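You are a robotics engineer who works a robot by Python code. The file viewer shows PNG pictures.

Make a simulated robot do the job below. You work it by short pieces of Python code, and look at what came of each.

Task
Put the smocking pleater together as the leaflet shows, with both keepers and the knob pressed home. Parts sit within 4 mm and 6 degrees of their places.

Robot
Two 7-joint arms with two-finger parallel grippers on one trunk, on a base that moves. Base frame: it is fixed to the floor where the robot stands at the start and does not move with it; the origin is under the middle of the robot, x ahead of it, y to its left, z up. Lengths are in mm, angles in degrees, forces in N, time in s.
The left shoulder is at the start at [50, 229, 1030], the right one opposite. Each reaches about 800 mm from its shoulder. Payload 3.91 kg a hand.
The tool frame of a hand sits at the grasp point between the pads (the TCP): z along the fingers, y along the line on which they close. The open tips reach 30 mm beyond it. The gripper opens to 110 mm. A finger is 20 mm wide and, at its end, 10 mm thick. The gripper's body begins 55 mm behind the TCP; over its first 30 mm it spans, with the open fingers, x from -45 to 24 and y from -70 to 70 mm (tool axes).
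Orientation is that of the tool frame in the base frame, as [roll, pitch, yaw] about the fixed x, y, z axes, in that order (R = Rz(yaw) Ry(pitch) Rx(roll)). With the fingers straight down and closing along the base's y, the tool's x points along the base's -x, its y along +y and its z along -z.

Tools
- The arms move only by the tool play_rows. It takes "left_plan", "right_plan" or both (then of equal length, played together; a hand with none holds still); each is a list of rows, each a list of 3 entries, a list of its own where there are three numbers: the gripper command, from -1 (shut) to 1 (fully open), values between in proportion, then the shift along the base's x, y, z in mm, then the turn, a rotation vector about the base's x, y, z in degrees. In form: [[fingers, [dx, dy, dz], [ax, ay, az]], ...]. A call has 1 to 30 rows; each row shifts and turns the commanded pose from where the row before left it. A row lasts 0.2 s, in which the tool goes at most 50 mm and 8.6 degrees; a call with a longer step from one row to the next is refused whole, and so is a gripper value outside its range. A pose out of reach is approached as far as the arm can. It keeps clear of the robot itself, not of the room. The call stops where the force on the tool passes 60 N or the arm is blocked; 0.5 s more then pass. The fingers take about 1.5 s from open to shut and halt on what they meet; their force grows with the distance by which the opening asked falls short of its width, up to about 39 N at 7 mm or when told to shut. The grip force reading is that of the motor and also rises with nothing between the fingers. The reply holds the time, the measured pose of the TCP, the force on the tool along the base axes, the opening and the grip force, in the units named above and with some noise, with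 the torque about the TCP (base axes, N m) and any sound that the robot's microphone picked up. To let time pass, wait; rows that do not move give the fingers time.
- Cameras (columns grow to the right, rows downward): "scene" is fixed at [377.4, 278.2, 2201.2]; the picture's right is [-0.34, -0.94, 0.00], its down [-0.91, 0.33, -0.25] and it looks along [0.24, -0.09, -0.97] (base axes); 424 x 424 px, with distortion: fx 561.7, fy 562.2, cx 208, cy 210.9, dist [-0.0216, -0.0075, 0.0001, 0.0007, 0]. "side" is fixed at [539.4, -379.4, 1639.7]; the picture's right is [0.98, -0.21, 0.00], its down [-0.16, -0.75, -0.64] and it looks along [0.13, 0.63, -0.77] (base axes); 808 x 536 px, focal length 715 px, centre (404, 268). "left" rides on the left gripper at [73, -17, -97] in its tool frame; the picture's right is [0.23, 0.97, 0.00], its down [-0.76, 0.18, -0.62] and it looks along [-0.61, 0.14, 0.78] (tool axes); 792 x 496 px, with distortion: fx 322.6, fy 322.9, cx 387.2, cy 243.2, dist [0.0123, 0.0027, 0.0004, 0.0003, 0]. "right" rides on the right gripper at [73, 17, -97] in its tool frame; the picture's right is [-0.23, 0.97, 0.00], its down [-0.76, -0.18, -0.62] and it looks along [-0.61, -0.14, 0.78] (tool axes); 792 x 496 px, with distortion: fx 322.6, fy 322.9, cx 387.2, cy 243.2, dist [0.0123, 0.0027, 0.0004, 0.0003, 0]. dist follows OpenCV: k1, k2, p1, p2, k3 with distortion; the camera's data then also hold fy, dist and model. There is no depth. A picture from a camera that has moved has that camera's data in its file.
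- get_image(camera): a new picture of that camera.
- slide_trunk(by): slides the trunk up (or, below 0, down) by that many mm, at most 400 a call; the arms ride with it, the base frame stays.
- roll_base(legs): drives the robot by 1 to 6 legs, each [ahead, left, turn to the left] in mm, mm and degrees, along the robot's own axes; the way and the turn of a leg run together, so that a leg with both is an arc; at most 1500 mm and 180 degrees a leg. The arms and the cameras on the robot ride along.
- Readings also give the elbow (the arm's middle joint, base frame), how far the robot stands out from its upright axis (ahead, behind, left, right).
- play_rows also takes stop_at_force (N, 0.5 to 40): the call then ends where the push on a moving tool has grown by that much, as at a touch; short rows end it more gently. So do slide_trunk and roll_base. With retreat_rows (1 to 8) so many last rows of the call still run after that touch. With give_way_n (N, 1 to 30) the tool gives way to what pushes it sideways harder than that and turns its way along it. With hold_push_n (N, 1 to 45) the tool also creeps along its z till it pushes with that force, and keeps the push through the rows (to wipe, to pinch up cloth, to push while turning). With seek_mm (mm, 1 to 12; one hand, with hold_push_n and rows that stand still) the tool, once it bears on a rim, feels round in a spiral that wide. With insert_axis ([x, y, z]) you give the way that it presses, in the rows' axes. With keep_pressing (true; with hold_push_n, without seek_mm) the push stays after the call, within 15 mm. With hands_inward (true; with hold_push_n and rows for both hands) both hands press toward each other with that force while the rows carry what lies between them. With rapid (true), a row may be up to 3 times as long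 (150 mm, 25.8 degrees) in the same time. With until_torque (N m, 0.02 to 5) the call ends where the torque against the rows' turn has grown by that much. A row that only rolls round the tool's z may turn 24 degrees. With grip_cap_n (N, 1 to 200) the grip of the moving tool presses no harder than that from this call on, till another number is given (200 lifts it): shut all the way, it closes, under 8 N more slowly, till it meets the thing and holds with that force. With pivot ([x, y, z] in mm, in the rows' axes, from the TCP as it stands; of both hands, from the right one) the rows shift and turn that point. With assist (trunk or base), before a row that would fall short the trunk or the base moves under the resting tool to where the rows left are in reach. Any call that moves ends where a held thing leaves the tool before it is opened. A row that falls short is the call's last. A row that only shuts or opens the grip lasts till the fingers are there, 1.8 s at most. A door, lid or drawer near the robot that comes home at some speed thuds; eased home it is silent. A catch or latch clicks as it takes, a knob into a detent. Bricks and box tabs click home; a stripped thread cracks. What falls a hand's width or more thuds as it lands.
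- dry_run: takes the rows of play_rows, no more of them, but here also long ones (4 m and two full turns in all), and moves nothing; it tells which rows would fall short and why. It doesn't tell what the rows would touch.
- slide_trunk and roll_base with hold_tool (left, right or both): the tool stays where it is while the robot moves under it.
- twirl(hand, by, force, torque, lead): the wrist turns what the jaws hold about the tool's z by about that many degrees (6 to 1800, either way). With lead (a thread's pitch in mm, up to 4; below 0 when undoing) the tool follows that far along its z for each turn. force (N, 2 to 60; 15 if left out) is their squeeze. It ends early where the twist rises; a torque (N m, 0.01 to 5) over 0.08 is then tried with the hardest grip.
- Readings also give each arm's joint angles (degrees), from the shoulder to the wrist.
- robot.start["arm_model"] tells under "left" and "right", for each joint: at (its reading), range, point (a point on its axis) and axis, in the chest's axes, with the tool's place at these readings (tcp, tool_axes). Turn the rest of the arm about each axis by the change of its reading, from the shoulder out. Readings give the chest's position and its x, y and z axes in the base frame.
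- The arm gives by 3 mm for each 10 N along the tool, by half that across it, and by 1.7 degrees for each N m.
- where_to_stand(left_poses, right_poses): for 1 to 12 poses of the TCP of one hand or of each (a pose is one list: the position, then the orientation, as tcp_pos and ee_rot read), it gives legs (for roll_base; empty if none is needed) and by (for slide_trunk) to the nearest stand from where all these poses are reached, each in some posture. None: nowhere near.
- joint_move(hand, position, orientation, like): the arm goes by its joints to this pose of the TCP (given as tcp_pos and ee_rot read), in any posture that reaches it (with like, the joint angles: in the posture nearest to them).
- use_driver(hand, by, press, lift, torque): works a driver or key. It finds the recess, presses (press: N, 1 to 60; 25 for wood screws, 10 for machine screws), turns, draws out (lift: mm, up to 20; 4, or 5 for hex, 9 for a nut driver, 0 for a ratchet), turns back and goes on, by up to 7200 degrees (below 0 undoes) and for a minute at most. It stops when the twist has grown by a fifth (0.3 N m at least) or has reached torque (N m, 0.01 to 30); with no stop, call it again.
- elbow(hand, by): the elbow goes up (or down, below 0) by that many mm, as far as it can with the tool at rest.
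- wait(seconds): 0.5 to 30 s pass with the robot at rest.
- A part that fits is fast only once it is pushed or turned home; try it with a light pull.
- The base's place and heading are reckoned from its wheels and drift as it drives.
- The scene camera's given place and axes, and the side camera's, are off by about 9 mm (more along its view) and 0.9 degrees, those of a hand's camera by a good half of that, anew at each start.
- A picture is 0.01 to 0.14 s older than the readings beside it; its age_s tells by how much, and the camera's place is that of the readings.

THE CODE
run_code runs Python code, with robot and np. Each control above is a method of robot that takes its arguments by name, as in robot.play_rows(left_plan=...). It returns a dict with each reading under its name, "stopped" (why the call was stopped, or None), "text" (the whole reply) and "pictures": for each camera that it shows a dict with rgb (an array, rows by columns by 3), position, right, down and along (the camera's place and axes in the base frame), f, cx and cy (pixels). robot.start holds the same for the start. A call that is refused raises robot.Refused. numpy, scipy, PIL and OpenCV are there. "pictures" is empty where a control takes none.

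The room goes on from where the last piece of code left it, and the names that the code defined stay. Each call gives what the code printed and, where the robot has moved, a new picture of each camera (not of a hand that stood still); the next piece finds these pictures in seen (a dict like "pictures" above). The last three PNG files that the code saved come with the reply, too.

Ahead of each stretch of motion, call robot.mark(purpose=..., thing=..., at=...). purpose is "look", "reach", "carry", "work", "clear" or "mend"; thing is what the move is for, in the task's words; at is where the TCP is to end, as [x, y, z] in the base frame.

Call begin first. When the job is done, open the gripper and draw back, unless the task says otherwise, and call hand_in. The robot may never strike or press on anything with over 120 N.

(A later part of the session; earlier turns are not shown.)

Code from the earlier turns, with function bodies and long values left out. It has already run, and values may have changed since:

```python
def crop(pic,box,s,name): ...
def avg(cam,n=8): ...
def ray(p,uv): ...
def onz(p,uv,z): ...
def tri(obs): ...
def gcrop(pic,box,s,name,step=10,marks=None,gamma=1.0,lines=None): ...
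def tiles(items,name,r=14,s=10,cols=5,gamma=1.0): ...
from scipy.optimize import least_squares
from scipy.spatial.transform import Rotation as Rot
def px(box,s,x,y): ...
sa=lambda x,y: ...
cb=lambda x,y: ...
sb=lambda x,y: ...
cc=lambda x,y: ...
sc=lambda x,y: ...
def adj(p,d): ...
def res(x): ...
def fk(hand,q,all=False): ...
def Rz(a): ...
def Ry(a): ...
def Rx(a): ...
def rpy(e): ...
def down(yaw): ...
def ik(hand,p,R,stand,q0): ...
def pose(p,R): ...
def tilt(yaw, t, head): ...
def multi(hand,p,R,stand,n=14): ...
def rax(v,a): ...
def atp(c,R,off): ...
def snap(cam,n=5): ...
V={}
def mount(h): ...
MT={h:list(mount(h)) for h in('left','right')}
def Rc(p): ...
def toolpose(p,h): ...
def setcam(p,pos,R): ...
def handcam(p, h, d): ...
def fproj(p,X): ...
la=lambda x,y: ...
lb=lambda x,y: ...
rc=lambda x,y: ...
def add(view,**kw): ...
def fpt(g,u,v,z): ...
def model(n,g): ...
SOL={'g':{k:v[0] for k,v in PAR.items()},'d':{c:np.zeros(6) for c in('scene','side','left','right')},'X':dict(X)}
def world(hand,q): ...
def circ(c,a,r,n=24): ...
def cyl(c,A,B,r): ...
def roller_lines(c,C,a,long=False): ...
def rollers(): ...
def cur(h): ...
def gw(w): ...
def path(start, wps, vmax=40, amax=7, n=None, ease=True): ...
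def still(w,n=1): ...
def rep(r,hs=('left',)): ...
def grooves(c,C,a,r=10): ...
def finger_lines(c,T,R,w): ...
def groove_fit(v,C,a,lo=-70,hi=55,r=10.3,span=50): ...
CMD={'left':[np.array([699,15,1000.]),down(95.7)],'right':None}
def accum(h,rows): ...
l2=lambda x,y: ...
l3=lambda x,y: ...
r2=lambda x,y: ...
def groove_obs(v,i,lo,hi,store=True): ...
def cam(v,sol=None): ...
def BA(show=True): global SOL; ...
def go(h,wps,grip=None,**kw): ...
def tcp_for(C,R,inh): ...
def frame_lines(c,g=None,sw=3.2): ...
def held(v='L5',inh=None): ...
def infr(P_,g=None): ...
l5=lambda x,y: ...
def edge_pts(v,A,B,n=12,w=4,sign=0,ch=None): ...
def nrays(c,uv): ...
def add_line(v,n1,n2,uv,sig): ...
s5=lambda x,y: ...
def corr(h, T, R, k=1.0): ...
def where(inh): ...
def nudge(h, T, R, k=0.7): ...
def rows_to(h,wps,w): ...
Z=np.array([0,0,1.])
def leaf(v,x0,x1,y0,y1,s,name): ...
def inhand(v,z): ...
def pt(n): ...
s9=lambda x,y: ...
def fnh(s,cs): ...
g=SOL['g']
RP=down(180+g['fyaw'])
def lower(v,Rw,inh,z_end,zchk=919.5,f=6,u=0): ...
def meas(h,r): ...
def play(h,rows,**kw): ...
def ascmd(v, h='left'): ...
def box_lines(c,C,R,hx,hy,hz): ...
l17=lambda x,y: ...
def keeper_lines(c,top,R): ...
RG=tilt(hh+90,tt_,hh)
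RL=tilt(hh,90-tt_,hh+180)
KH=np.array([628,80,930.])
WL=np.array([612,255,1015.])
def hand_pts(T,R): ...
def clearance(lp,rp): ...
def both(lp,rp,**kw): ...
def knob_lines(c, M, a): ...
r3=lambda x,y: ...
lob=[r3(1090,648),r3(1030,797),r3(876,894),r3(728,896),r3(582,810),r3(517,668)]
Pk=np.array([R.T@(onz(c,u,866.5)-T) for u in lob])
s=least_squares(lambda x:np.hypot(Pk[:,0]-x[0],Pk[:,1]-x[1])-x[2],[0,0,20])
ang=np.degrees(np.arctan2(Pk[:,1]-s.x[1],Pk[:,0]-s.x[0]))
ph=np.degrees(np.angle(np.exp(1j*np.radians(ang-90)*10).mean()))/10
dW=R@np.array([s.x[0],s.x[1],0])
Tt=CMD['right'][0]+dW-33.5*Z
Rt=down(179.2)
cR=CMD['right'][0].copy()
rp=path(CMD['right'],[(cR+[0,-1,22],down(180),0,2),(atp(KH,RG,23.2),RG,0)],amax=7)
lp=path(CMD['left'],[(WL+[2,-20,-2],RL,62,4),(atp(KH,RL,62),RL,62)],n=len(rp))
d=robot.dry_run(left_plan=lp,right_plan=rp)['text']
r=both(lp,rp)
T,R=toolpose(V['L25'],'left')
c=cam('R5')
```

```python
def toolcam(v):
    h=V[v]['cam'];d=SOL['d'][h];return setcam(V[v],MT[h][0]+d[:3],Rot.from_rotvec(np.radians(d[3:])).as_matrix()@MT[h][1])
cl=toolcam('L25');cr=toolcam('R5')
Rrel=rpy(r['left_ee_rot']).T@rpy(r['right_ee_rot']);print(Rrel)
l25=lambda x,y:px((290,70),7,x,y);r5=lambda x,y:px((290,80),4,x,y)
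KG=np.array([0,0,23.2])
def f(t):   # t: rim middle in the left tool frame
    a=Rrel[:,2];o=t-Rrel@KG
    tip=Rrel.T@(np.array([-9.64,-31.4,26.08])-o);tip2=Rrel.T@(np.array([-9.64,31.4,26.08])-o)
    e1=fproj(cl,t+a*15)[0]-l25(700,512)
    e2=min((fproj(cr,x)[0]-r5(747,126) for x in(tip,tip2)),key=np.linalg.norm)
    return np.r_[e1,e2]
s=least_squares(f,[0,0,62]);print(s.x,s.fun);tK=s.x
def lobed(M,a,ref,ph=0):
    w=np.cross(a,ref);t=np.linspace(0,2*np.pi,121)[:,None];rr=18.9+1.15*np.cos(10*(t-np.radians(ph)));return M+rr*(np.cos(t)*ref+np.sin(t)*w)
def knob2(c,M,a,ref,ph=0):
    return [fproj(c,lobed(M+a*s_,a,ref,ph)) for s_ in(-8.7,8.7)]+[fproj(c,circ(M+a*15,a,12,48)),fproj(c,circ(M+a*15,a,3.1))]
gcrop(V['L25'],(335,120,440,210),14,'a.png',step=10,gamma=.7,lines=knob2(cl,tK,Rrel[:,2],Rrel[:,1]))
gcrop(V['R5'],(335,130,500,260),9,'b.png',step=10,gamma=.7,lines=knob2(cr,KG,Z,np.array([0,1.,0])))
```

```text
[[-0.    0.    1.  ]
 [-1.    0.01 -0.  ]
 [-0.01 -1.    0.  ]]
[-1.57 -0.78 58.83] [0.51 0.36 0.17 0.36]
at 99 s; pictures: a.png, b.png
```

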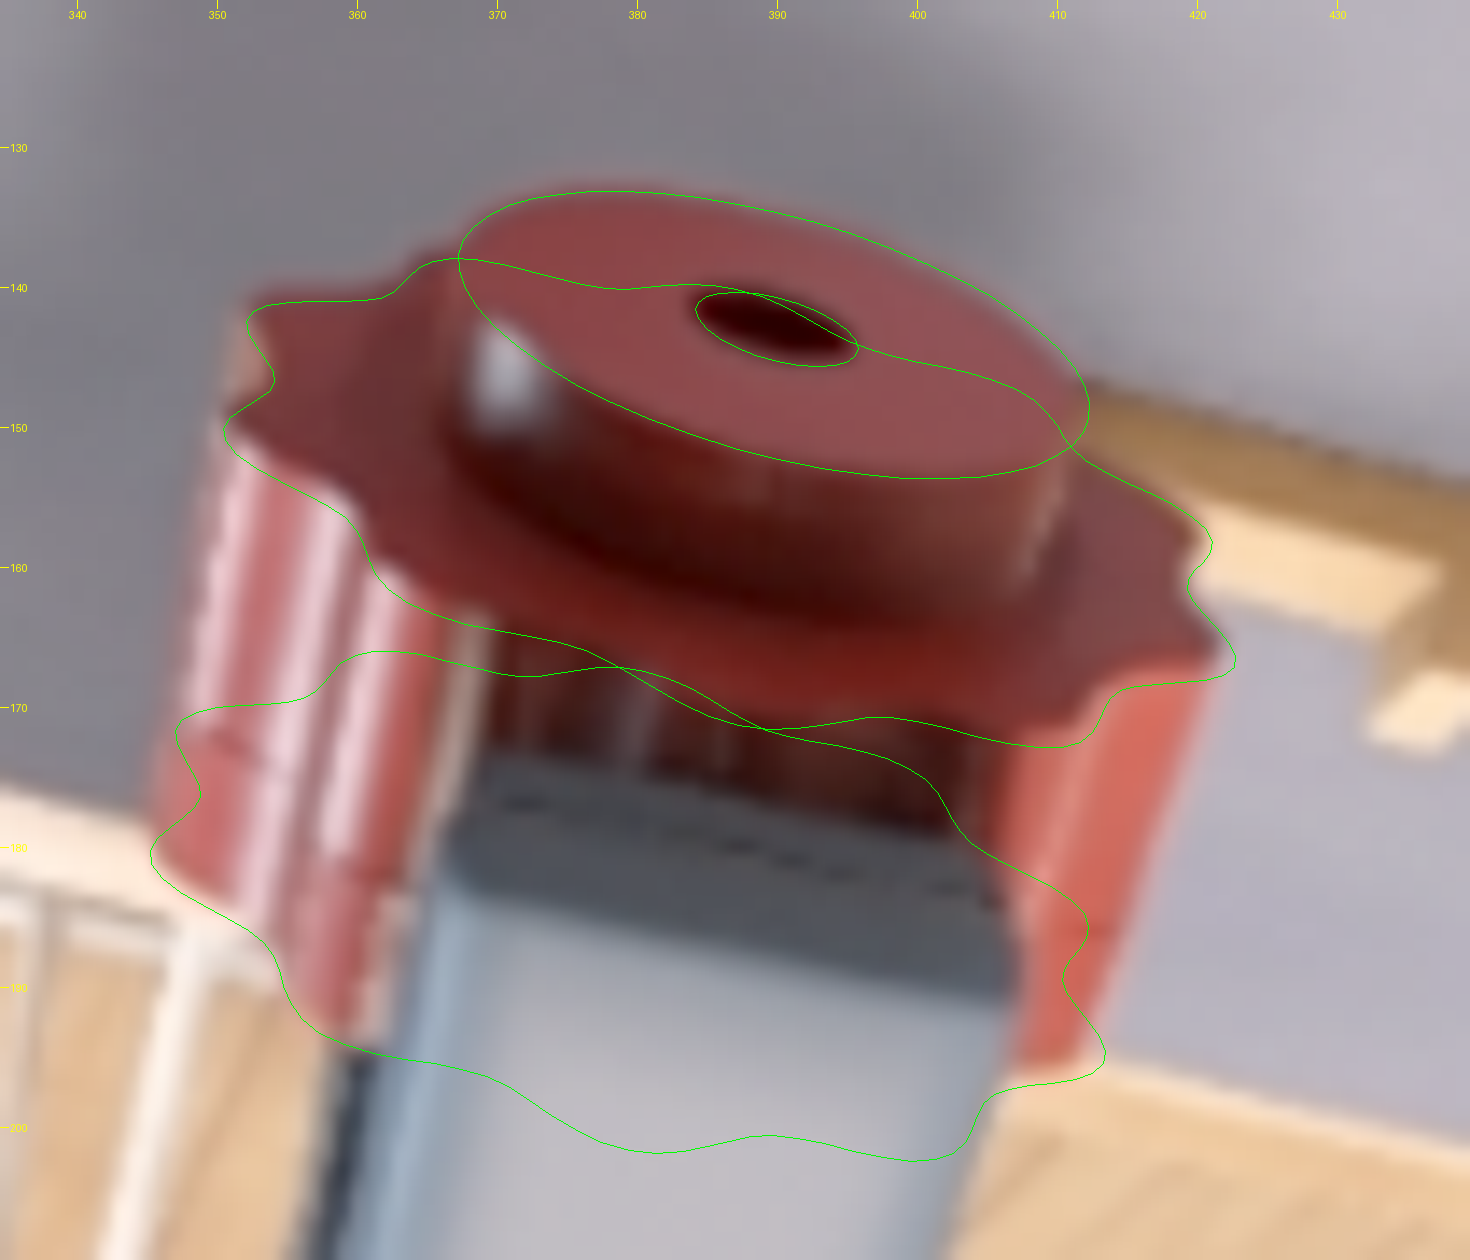

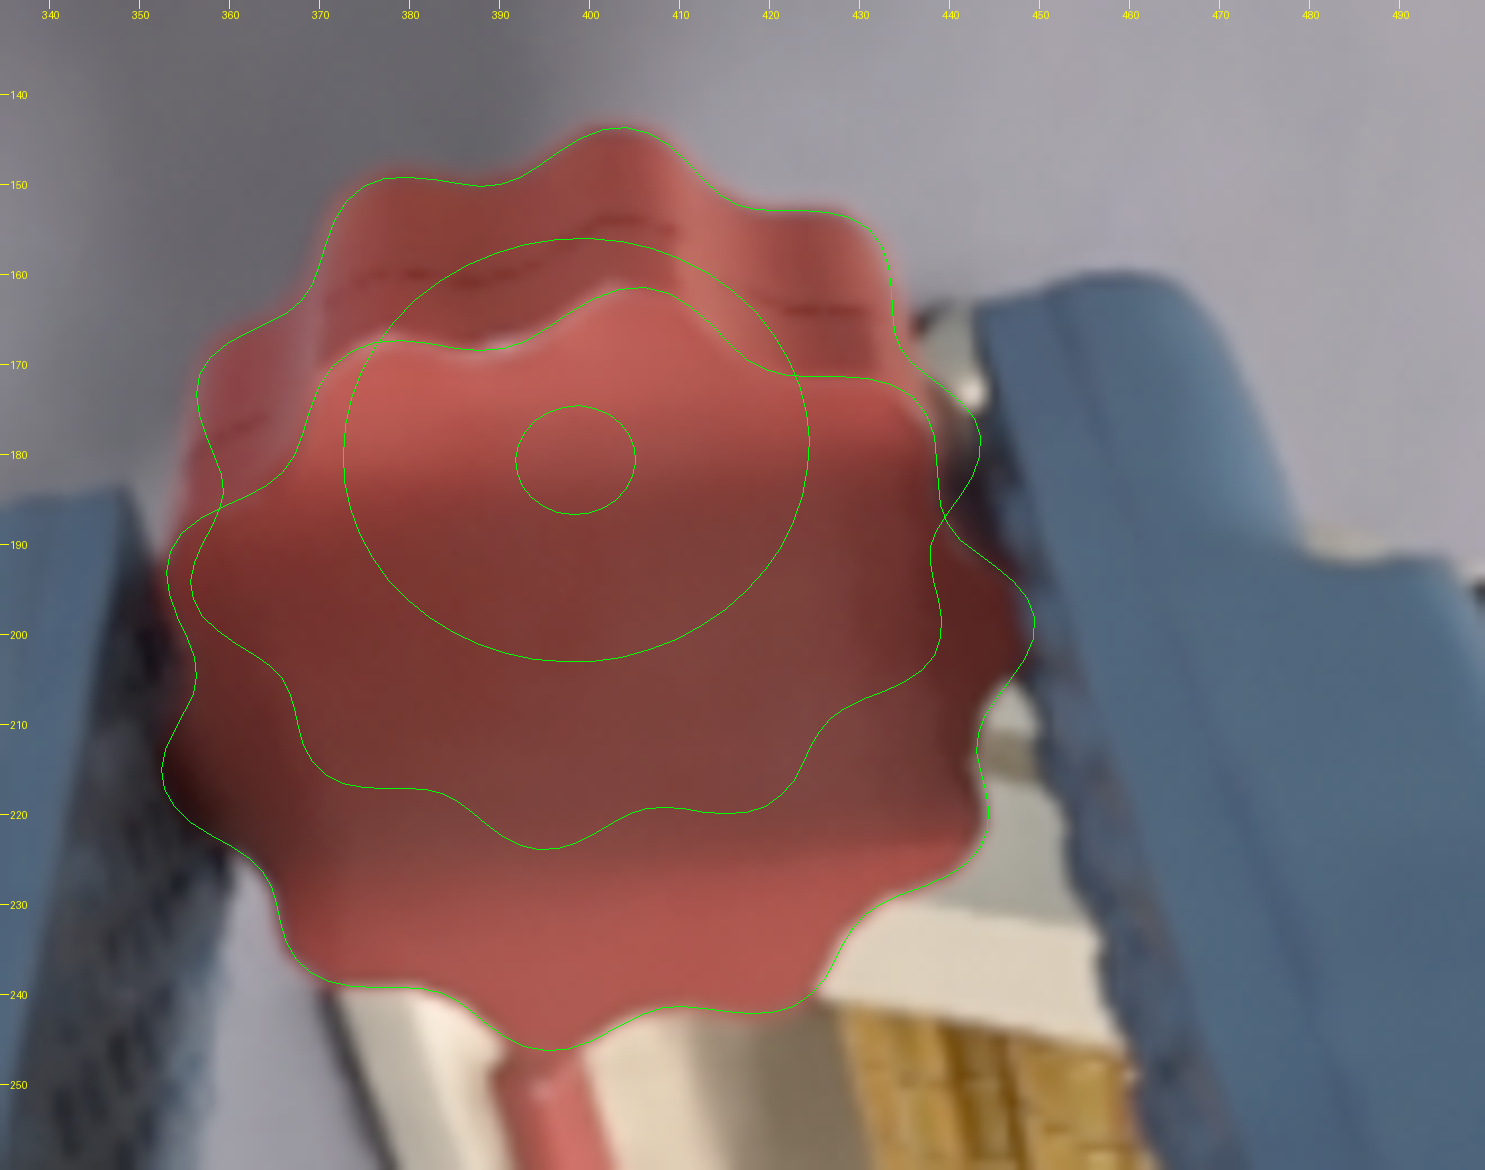

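```python
Rl=CMD['left'][1];c0=CMD['left'][0].copy()
Tt=c0+Rl@(tK-np.array([.8,0,12]))
robot.mark(purpose='reach',thing='knob',at=Tt.tolist())
mid=Tt-Rl[:,2]*26
rows=rows_to('left',[(mid,Rl,1),(Tt-Rl[:,2]*9,Rl,1),(Tt-Rl[:,2]*2,Rl,1),(Tt,Rl,1)],56)
d=robot.dry_run(left_plan=rows)['text'];print(d);assert 'every row' in d
r=play('left',rows);print(r['right_contact_force'])
V['L26']=snap('left');V['R6']=snap('right');Rrel=rpy(r['left_ee_rot']).T@rpy(r['right_ee_rot'])
gcrop(V['L26'],(315,130,460,250),10,'a.png',step=10,gamma=.7,lines=knob2(cl,np.array([.8,0,12]),Rrel[:,2],Rrel[:,1]))
gcrop(V['R6'],(280,70,520,300),6,'b.png',step=20,gamma=.7)
```

```text
every row is in reach
t 99.7 stopped=None
 left [624.11  87.5  941.84] rpy [179.83  40.26 100.12] (read [624.1, 87.9, 941.7]) F [-0.2, -0.1, 0.0] M [0.0, -0.05, 0.01] w 55.8 g 0.0 q [79.8, 73.8, -80.8, 134.2, 87.5, -51.3, -0.1] | chest z 1095.6 
 ["left joints allow a turn about the tool's z of: [170.0, -170.0]"]
 cmd [625.86  87.68 943.15] [-180.   40.  100.]
[0.2, -0.2, 0.0]
at 100 s; pictures: scene, left, side, a.png, b.png
```

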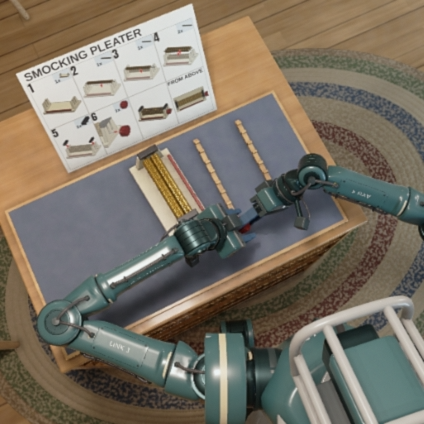

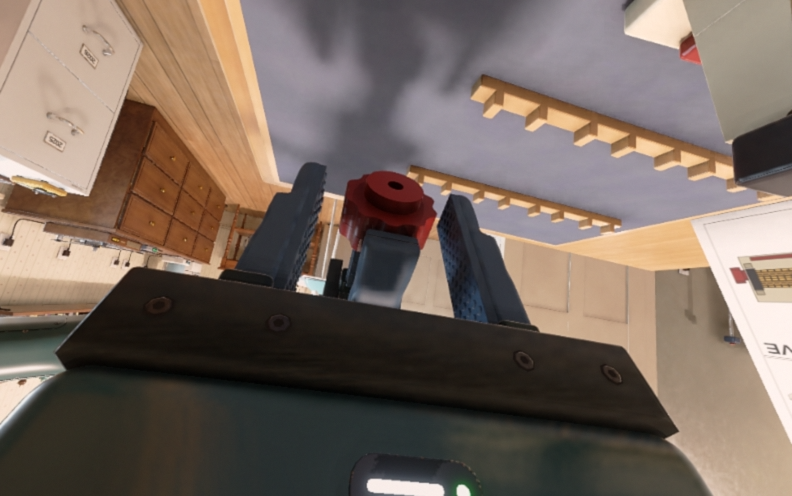

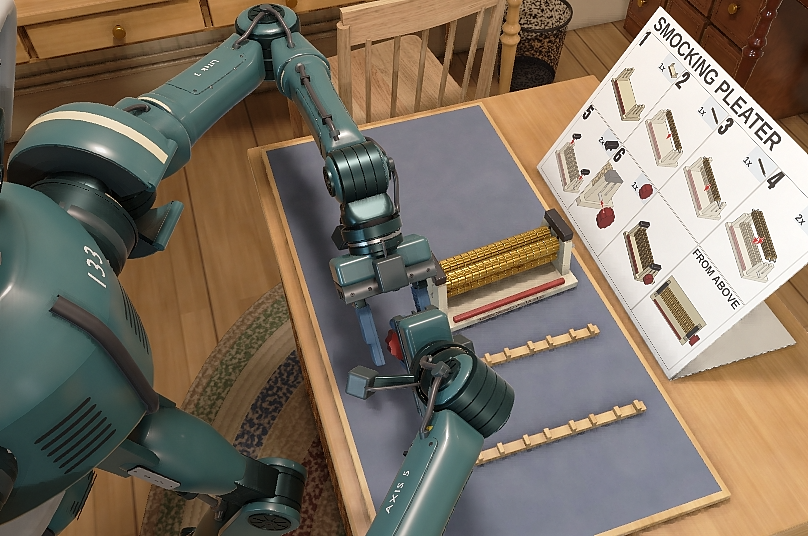

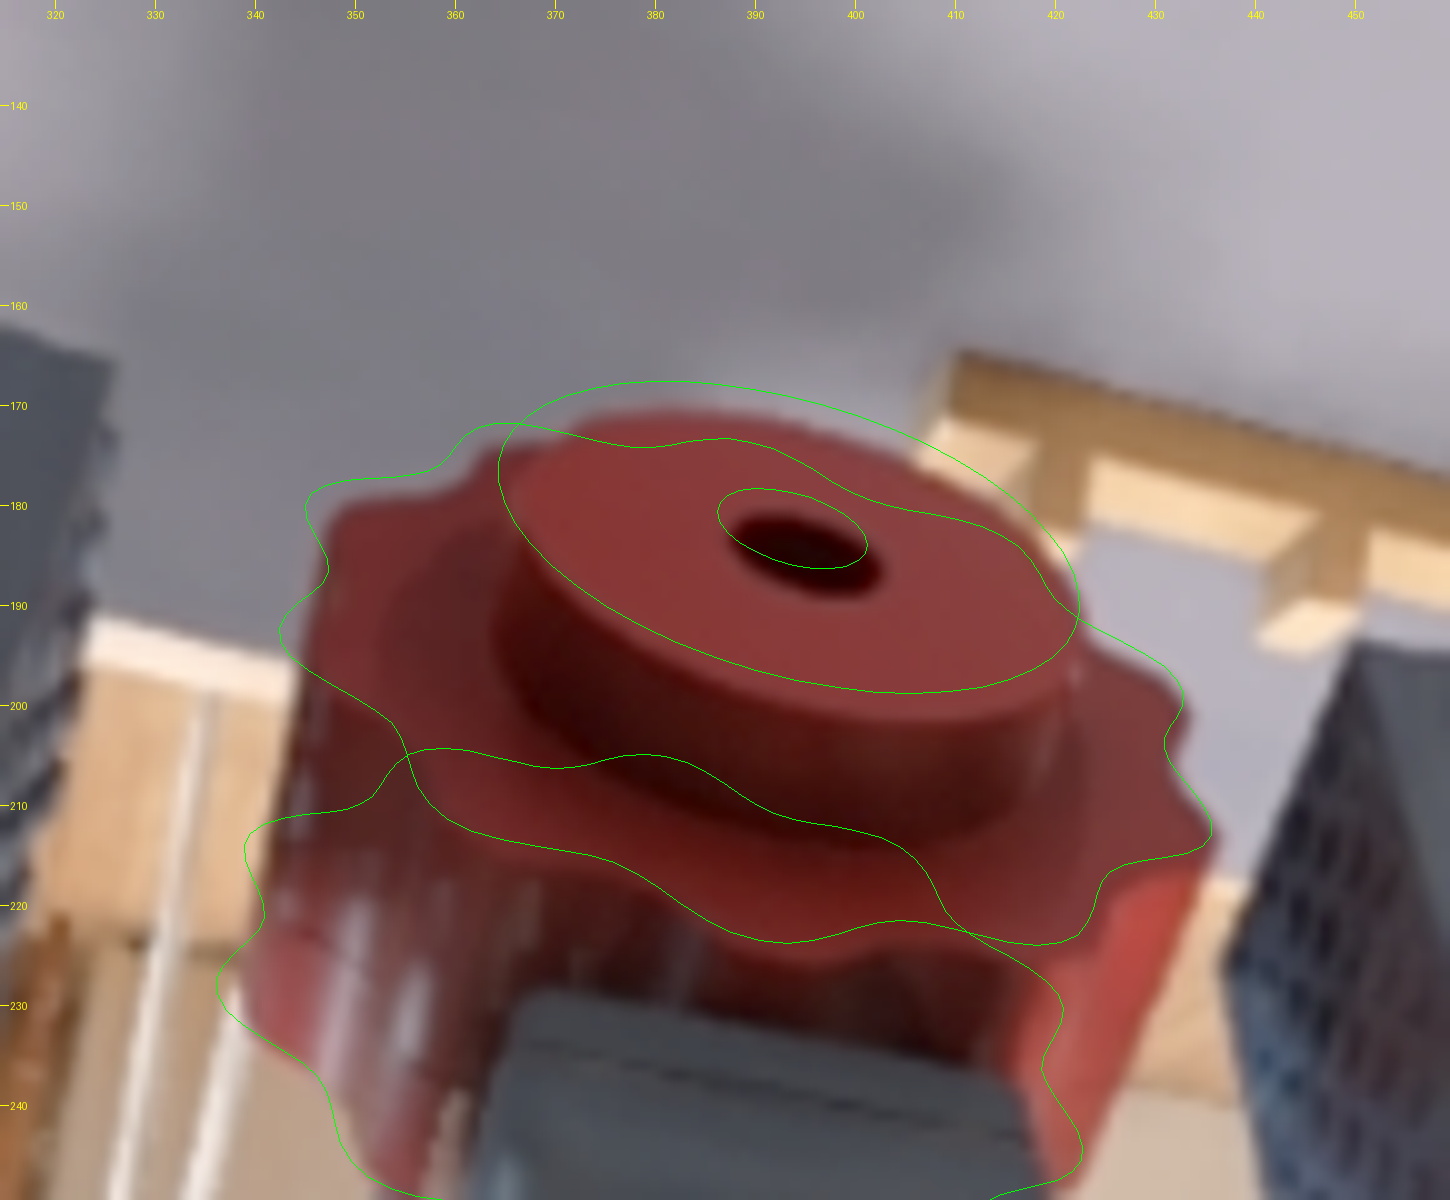

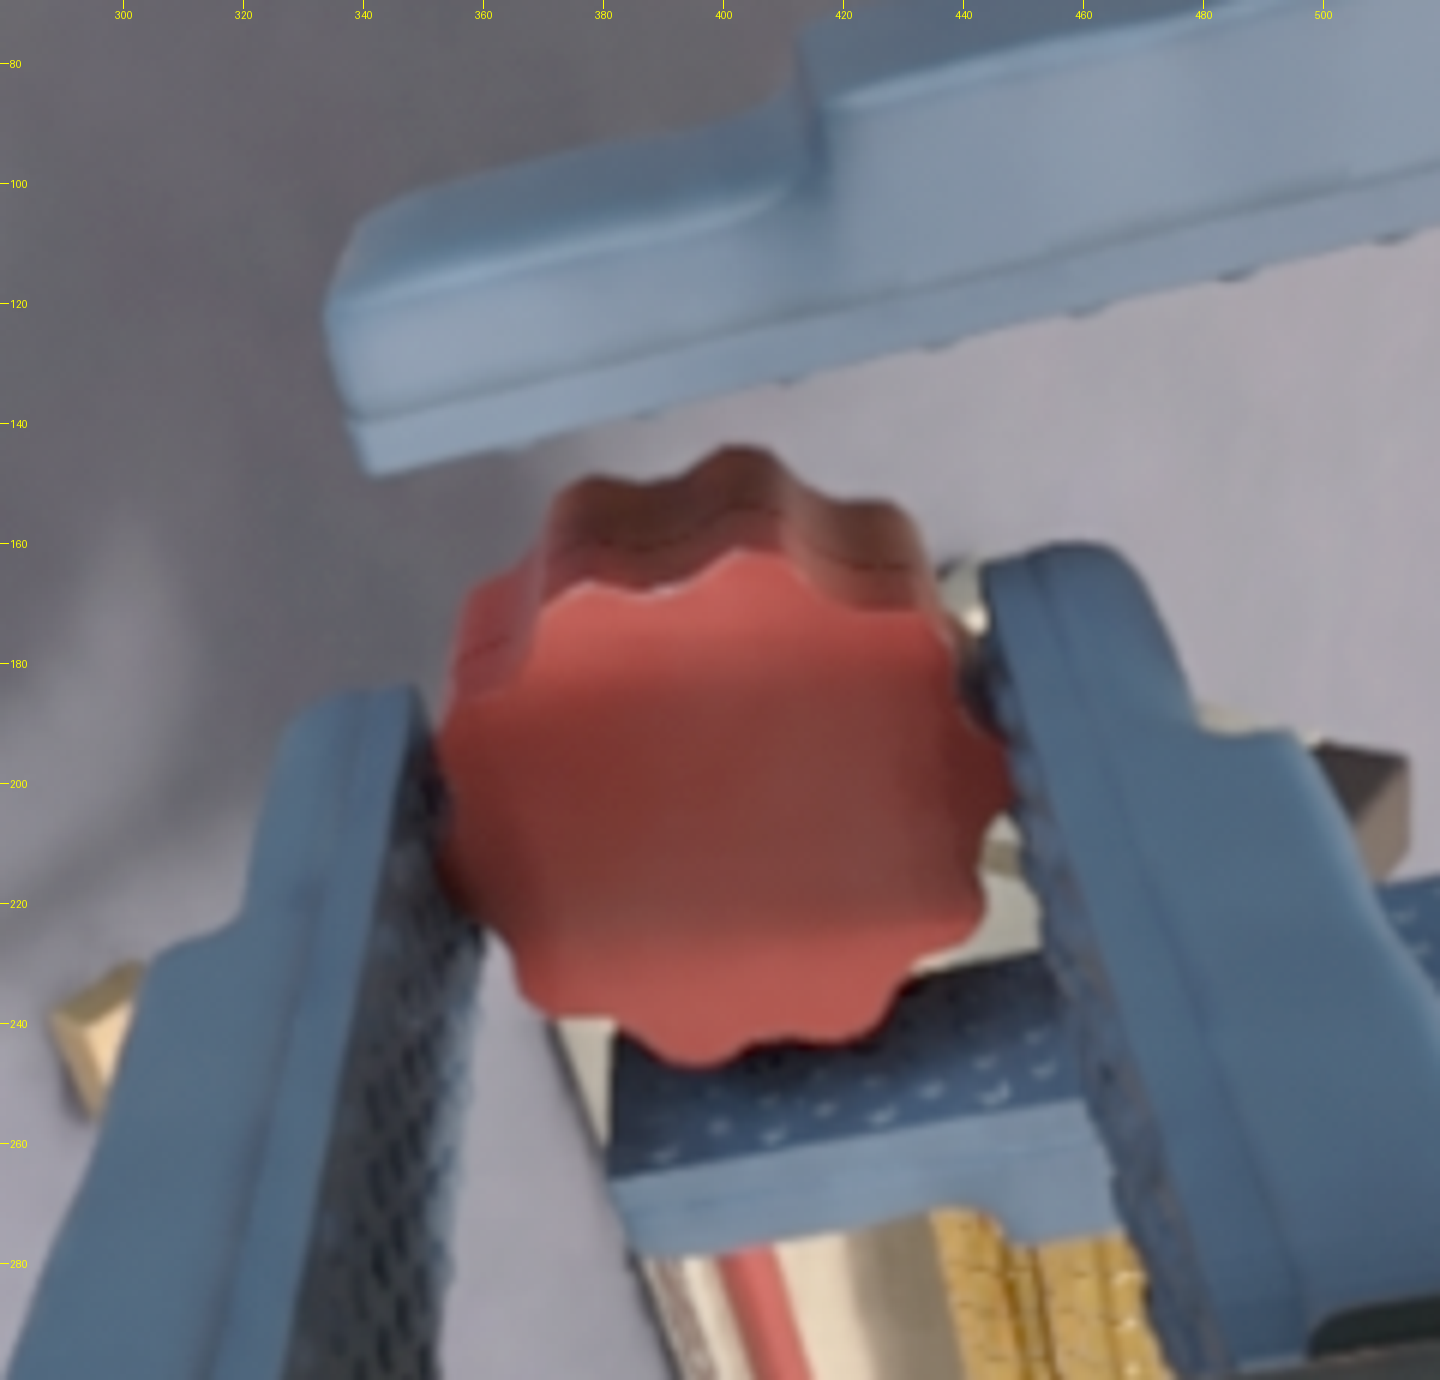

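```python
r=play('left',still(0));print('right',r['right_contact_force'],r['right_gripper_width'])
assert 35<r['left_gripper_width']<41 and r['left_grasp_force']>30
robot.mark(purpose='clear',thing='knob',at=CMD['right'][0].tolist())
r=play('right',still(56));print('left',r['left_contact_force'],r['left_gripper_width'])
V['L27']=snap('left');V['R7']=snap('right');Rrel=rpy(r['left_ee_rot']).T@rpy(r['right_ee_rot']);print(np.degrees(Rot.from_matrix(Rrel@(RL.T@RG).T).as_rotvec()))
gcrop(V['L27'],(315,140,460,280),10,'a.png',step=10,gamma=.7,lines=knob2(cl,np.array([0,0,12]),np.array([1.,0,0]),np.array([0,0,-1.])))
gcrop(V['R7'],(300,110,500,300),7,'b.png',step=20,gamma=.7)
```

```text
t 100.9 stopped=None
 left [624.48  87.65 941.77] rpy [179.74  40.26 100.14] (read [624.5, 88.1, 941.7]) F [0.4, 0.4, 0.3] M [-0.01, 0.01, 0.0] w 37.4 g 38.2 q [79.8, 73.8, -80.8, 134.1, 87.4, -51.3, 0.0] | chest z 1095.6 
 ['left_mean force: [0.93, -0.21, 0.28]', 'right_mean force: [-0.71, 0.09, -0.13]', "left joints allow a turn about the tool's z of: [170.0, -170.0]"]
 cmd [625.86  87.68 943.15] [-180.   40.  100.]
right [-1.3, 0.1, -0.6] 38.6
t 101.5 stopped=None
 right [631.77  61.18 946.92] rpy [ 130.37   -0.11 -170.06] (read [631.0, 60.8, 946.3]) F [0.5, 0.6, 0.6] M [-0.01, 0.0, -0.03] w 55.6 g 0.1 q [81.0, 9.6, -82.8, 81.8, -59.8, 63.0, -146.8] | chest z 1095.6 
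 ['left_mean force: [0.53, 0.01, 0.2]', 'right_mean force: [-0.43, -0.26, 0.15]', "right joints allow a turn about the tool's z of: [360.0, -30.0]"]
 cmd [631.09  62.5  944.91] [ 130.    0. -170.]
left [-0.4, 0.0, 0.6] 37.4
[ 0.45 -0.2  -0.13]
at 102 s; pictures: scene, right, left, side, a.png, b.png
```

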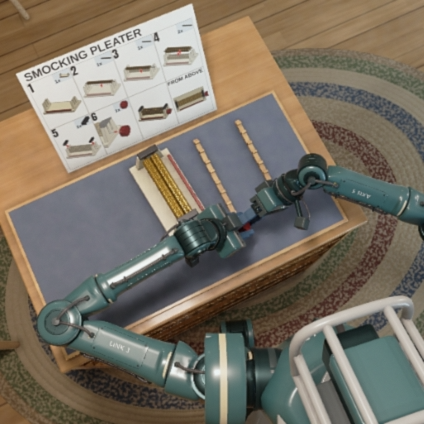

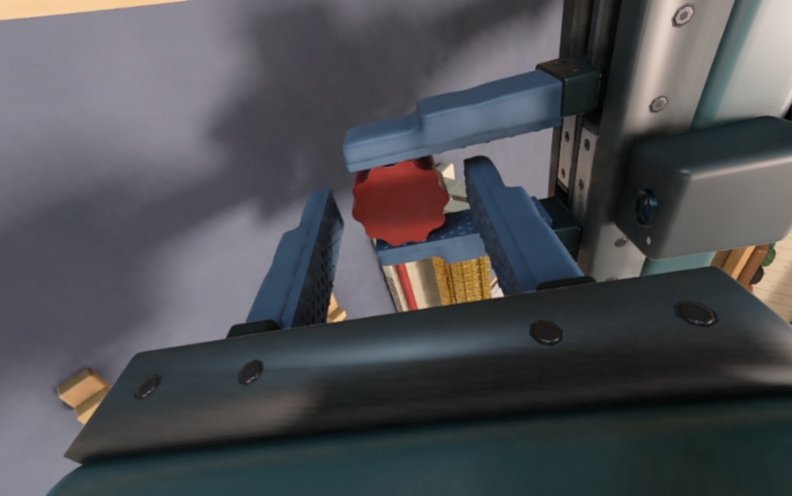

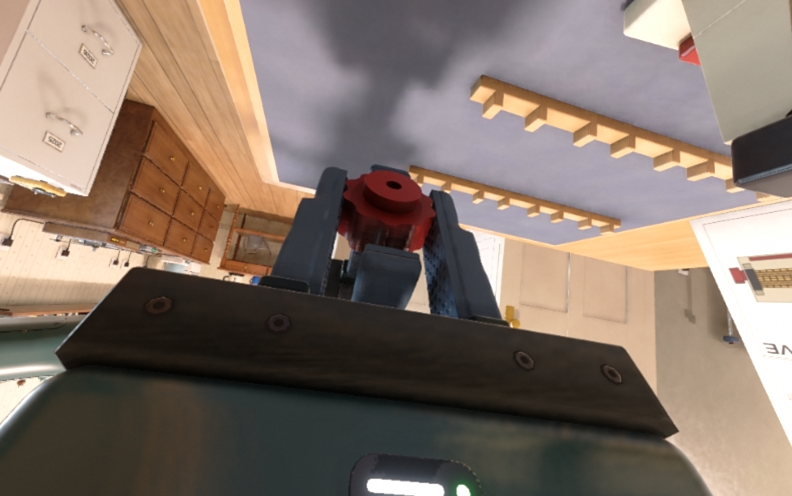

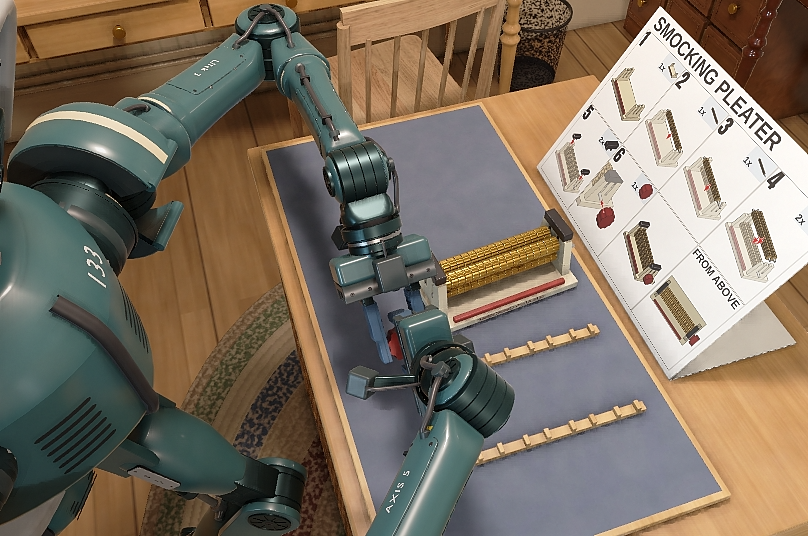

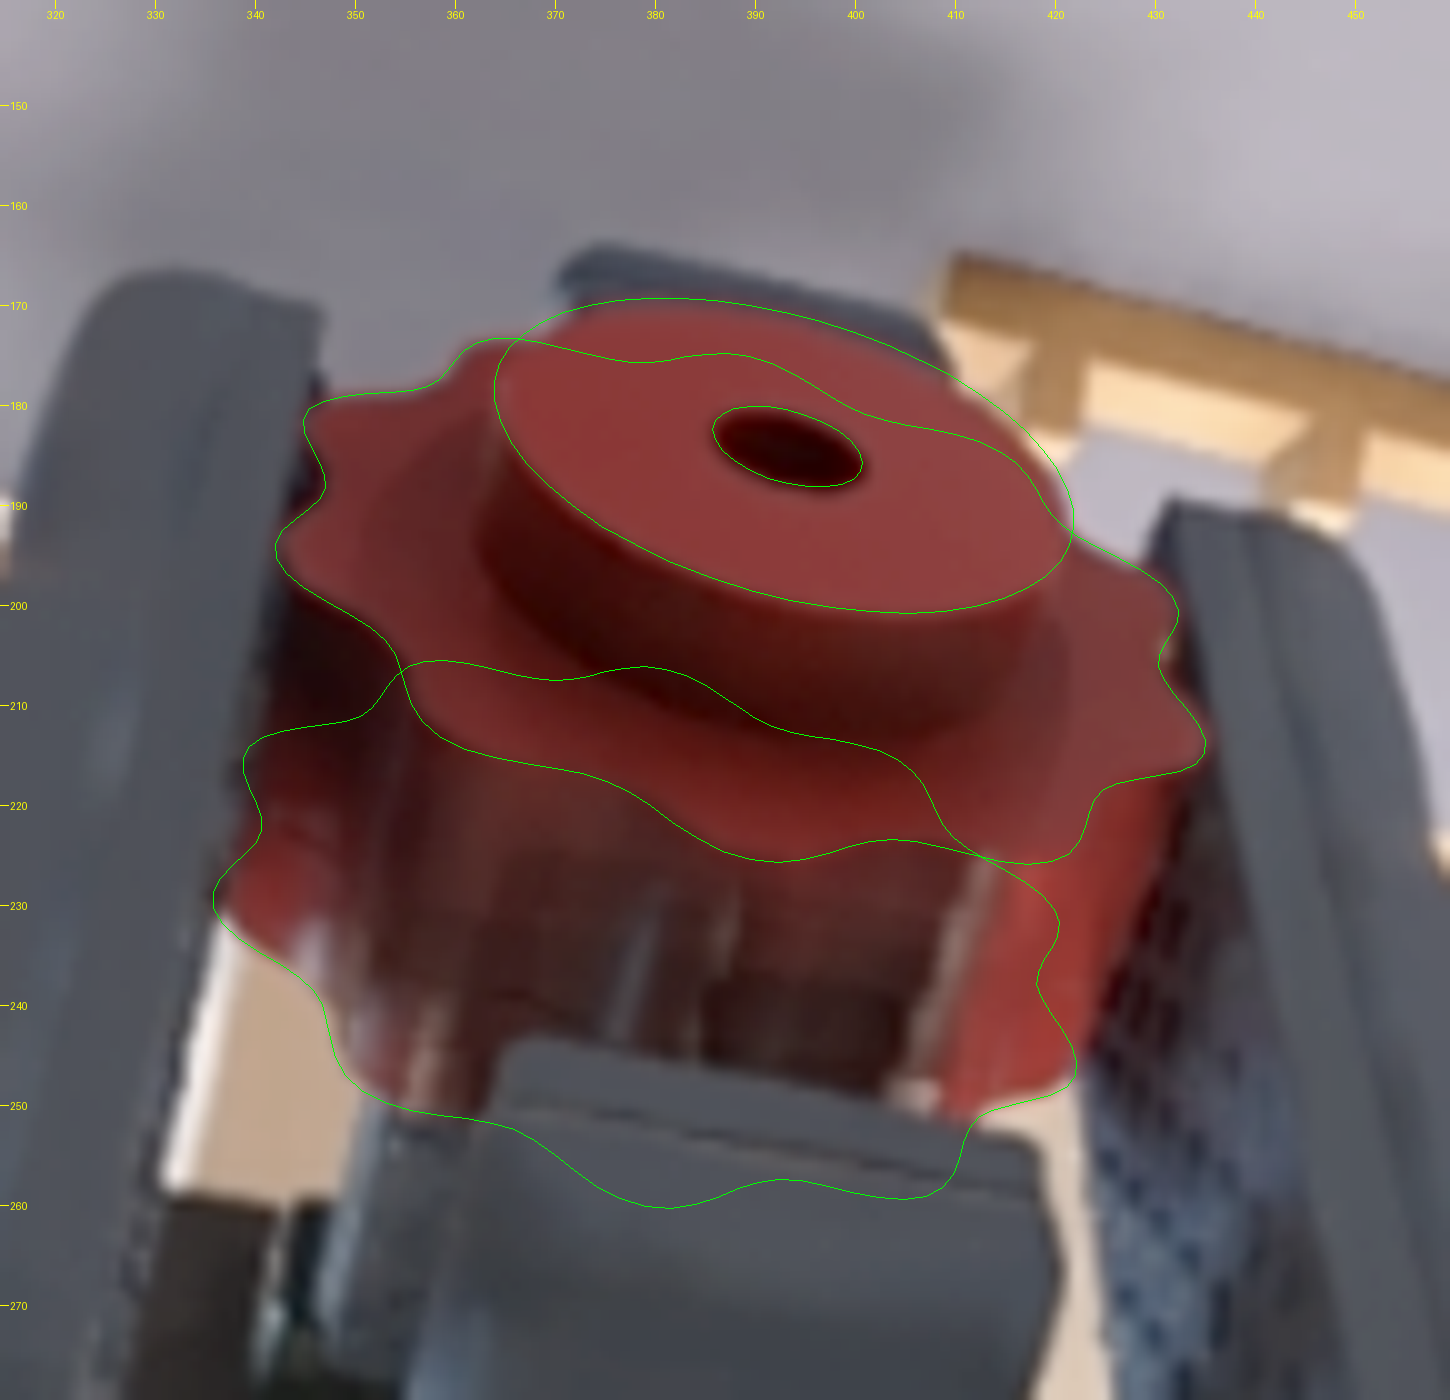

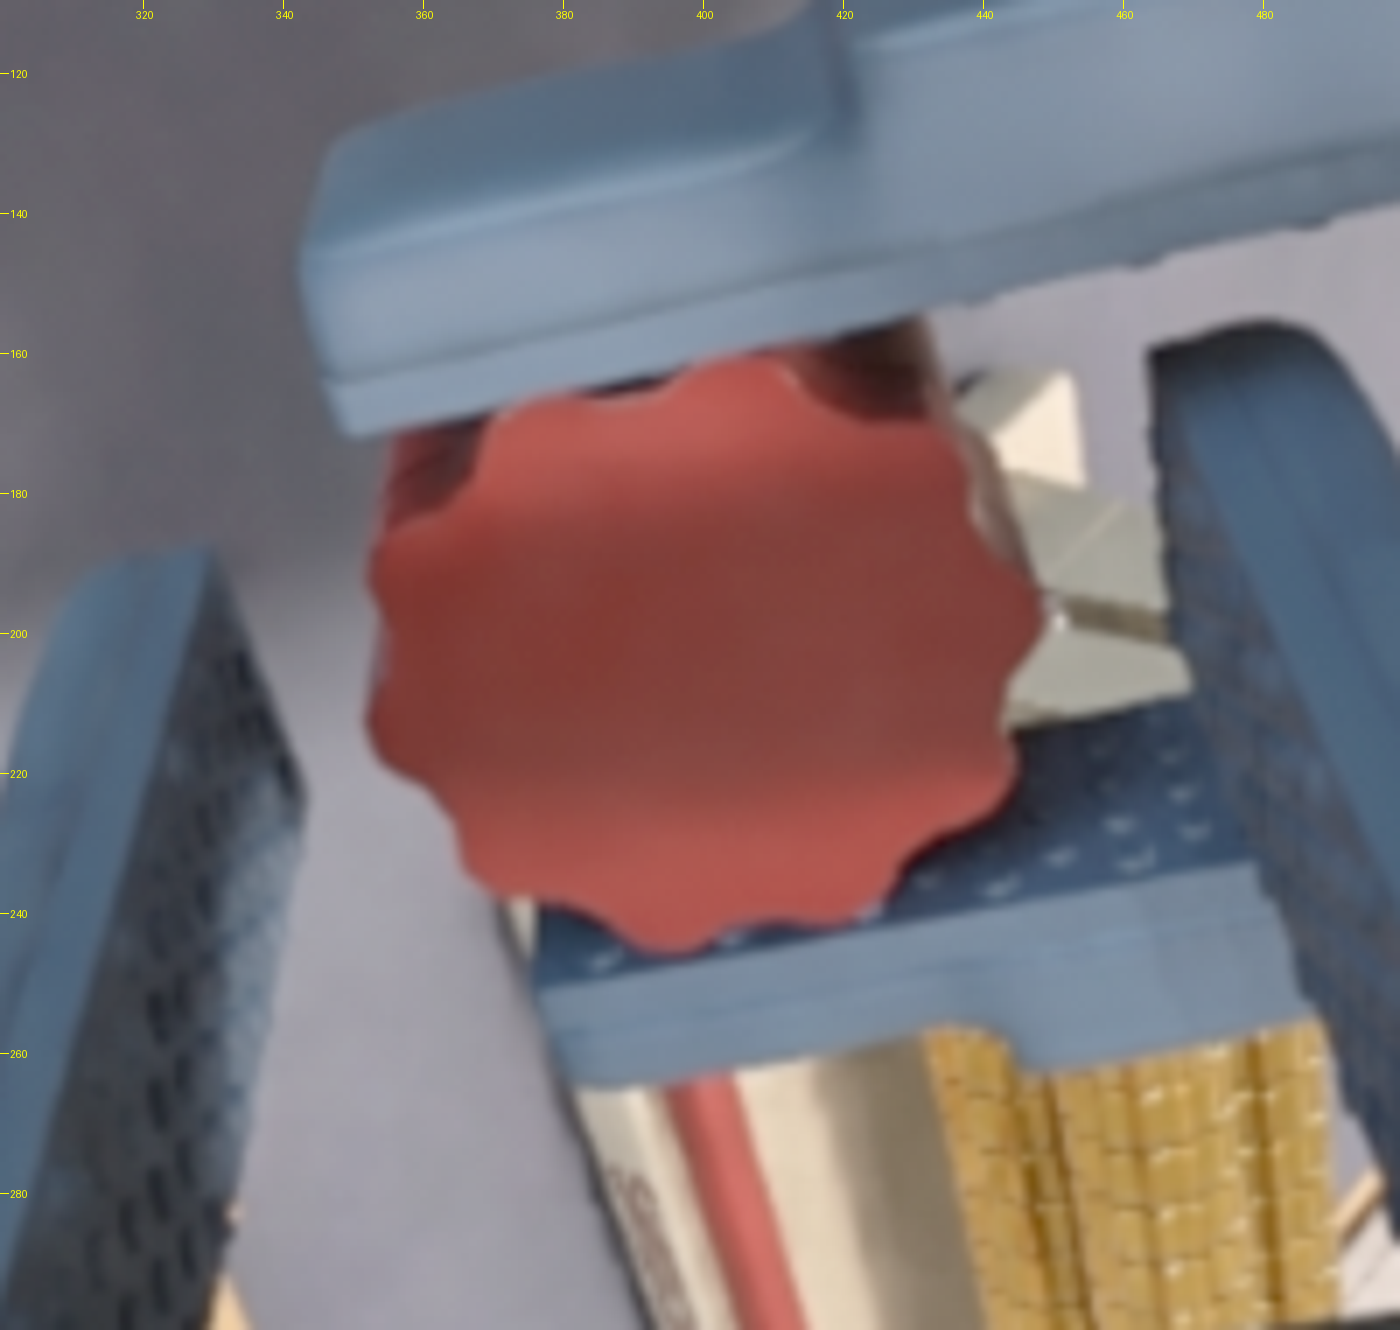

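```python
r7=lambda x,y:px((300,110),7,x,y)
def onplane(c,uv,z):
    o,v=ray(c,uv);return o+v*(z-o[2])/v[2]
tips=[onplane(cr,r7(*p),23.2-9.64) for p in((350,438),(538,988))]
lobs=np.array([onplane(cr,r7(*p),14.5) for p in((1047,605),(1010,797),(872,912),(672,953),(478,880),(368,725),(370,565),(535,400),(750,355),(945,428))])
print(tips,lobs.mean(0),'depth',26.08-(lobs.mean(0)[1]-np.mean(tips,0)[1]))
INB=np.array([0,0,12.])
cR=CMD['right'][0].copy();cL=CMD['left'][0].copy()
HB=tcp_for(fpt(g,143,-10.5,940),RP,INB)
lp=path(CMD['left'],[(cL+[0,3,3],RL,0,7),(cL+[25,25,42],tilt(112,30,285),0),(fpt(g,30,-45,992),tilt(160,8,300),0),(fpt(g,132,-14,982),down(188),0),(HB,RP,0,2)],amax=7.5)
rp=path(CMD['right'],[(cR-RG[:,2]*55,RG,56),([590,-120,1010],tilt(192,20,90),56)],n=8)
rp=rp+still(56,len(lp)-len(rp))
print(len(lp),len(rp),clearance(lp,rp));d=robot.dry_run(left_plan=lp,right_plan=rp)['text'];print(d)
print(np.round(np.cumsum([x[1] for x in lp[:5]],0),1),np.round(np.cumsum([x[1] for x in rp[:5]],0),1))
```

```text
[array([ 20.14, -15.14,  13.56]), array([-18.89, -14.71,  13.56])] [ 0.81  0.2  14.5 ] depth 10.962209023161726
19 19 [(20, 915, 900), (23, 916, 922), (43, 919, 934), (68, 939, 944), (86, 952, 953), (119, 953, 961), (141, 954, 964), (159, 954, 966), (177, 955, 966), (200, 956, 966), (218, 957, 966), (235, 958, 966), (258, 959, 966), (284, 958, 966), (301, 957, 966), (314, 954, 966), (321, 945, 966), (325, 930, 966), (326, 923, 966)]
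every row is in reach
[[ 0.   0.1  0.1]
 [ 0.   1.4  1.3]
 [ 0.5  4.   4.8]
 [11.1 14.4 27.1]
 [26.5 25.9 42.2]] [[   3.4  -11.9   12.4]
 [   7.3  -39.    34.3]
 [   5.8  -66.7   44.5]
 [   0.6  -94.9   52.9]
 [  -8.8 -123.6   59.5]]
at 102 s; pictures: scene, side
```

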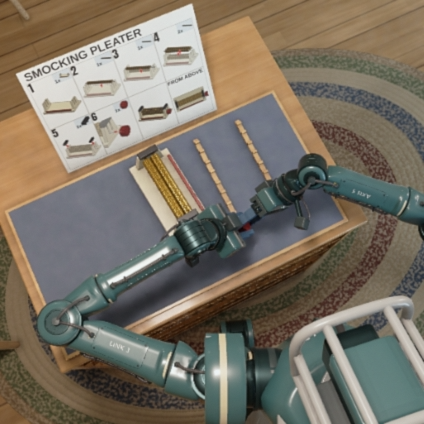

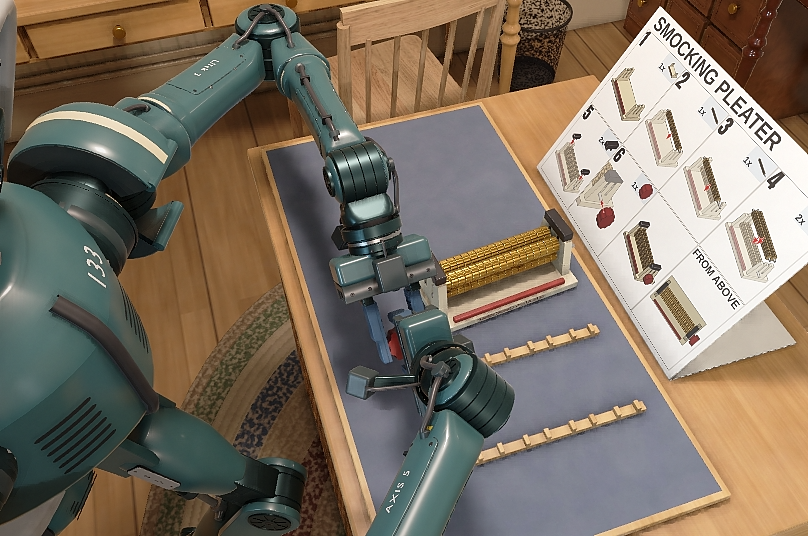

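```python
INB=np.array([0,0,11.4])
robot.mark(purpose='carry',thing='knob',at=tcp_for(fpt(g,139,-10.5,878.4),RP,INB).tolist())
r=both(lp,rp)
V['L28']=snap('left');V['S28']=snap('side');ascmd('L28');c=cam('L28');T,R=toolpose(V['L28'],'left')
def asm_lines(c):
    return frame_lines(c)[:1]+box_lines(c,fpt(g,94.1,0,920),RP,7.5,25.5,6)+cyl(c,fpt(g,100,-10.5,878.4),fpt(g,119.5,-10.5,878.4),2.5)
gcrop(V['L28'],(300,20,520,270),6,'a.png',step=20,gamma=.8,lines=asm_lines(c)+knob2(c,T+R@INB,R[:,0],-R[:,2]))
gcrop(V['L28'],(300,20,520,270),6,'b.png',step=20,gamma=.8)
leaf('L28',-320,-200,0,120,10,'c.png')
```

```text
t 105.8 stopped=None
 left [922.87 224.77 952.63] rpy [-179.84    0.14 -168.73] (read [923.2, 225.1, 952.8]) F [0.1, -0.8, -0.7] M [-0.03, -0.01, 0.01] w 37.4 g 38.2 q [94.6, 34.0, -88.5, 35.8, 89.0, -95.3, 32.9]
 right [ 590.86 -120.77 1011.97] rpy [ 160.64    3.91 -169.12] (read [590.3, -121.5, 1011.1]) F [0.9, 0.4, 0.2] M [0.0, -0.01, 0.02] w 55.6 g 0.0 q [99.9, 31.5, -84.8, 99.7, -67.0, 83.6, -141.7] | chest z 1091.4 
 ["left joints allow a turn about the tool's z of: [200.0, -140.0]", "right joints allow a turn about the tool's z of: [350.0, -30.0]"]
at 106 s; pictures: scene, right, left, side, a.png, b.png, c.png
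```

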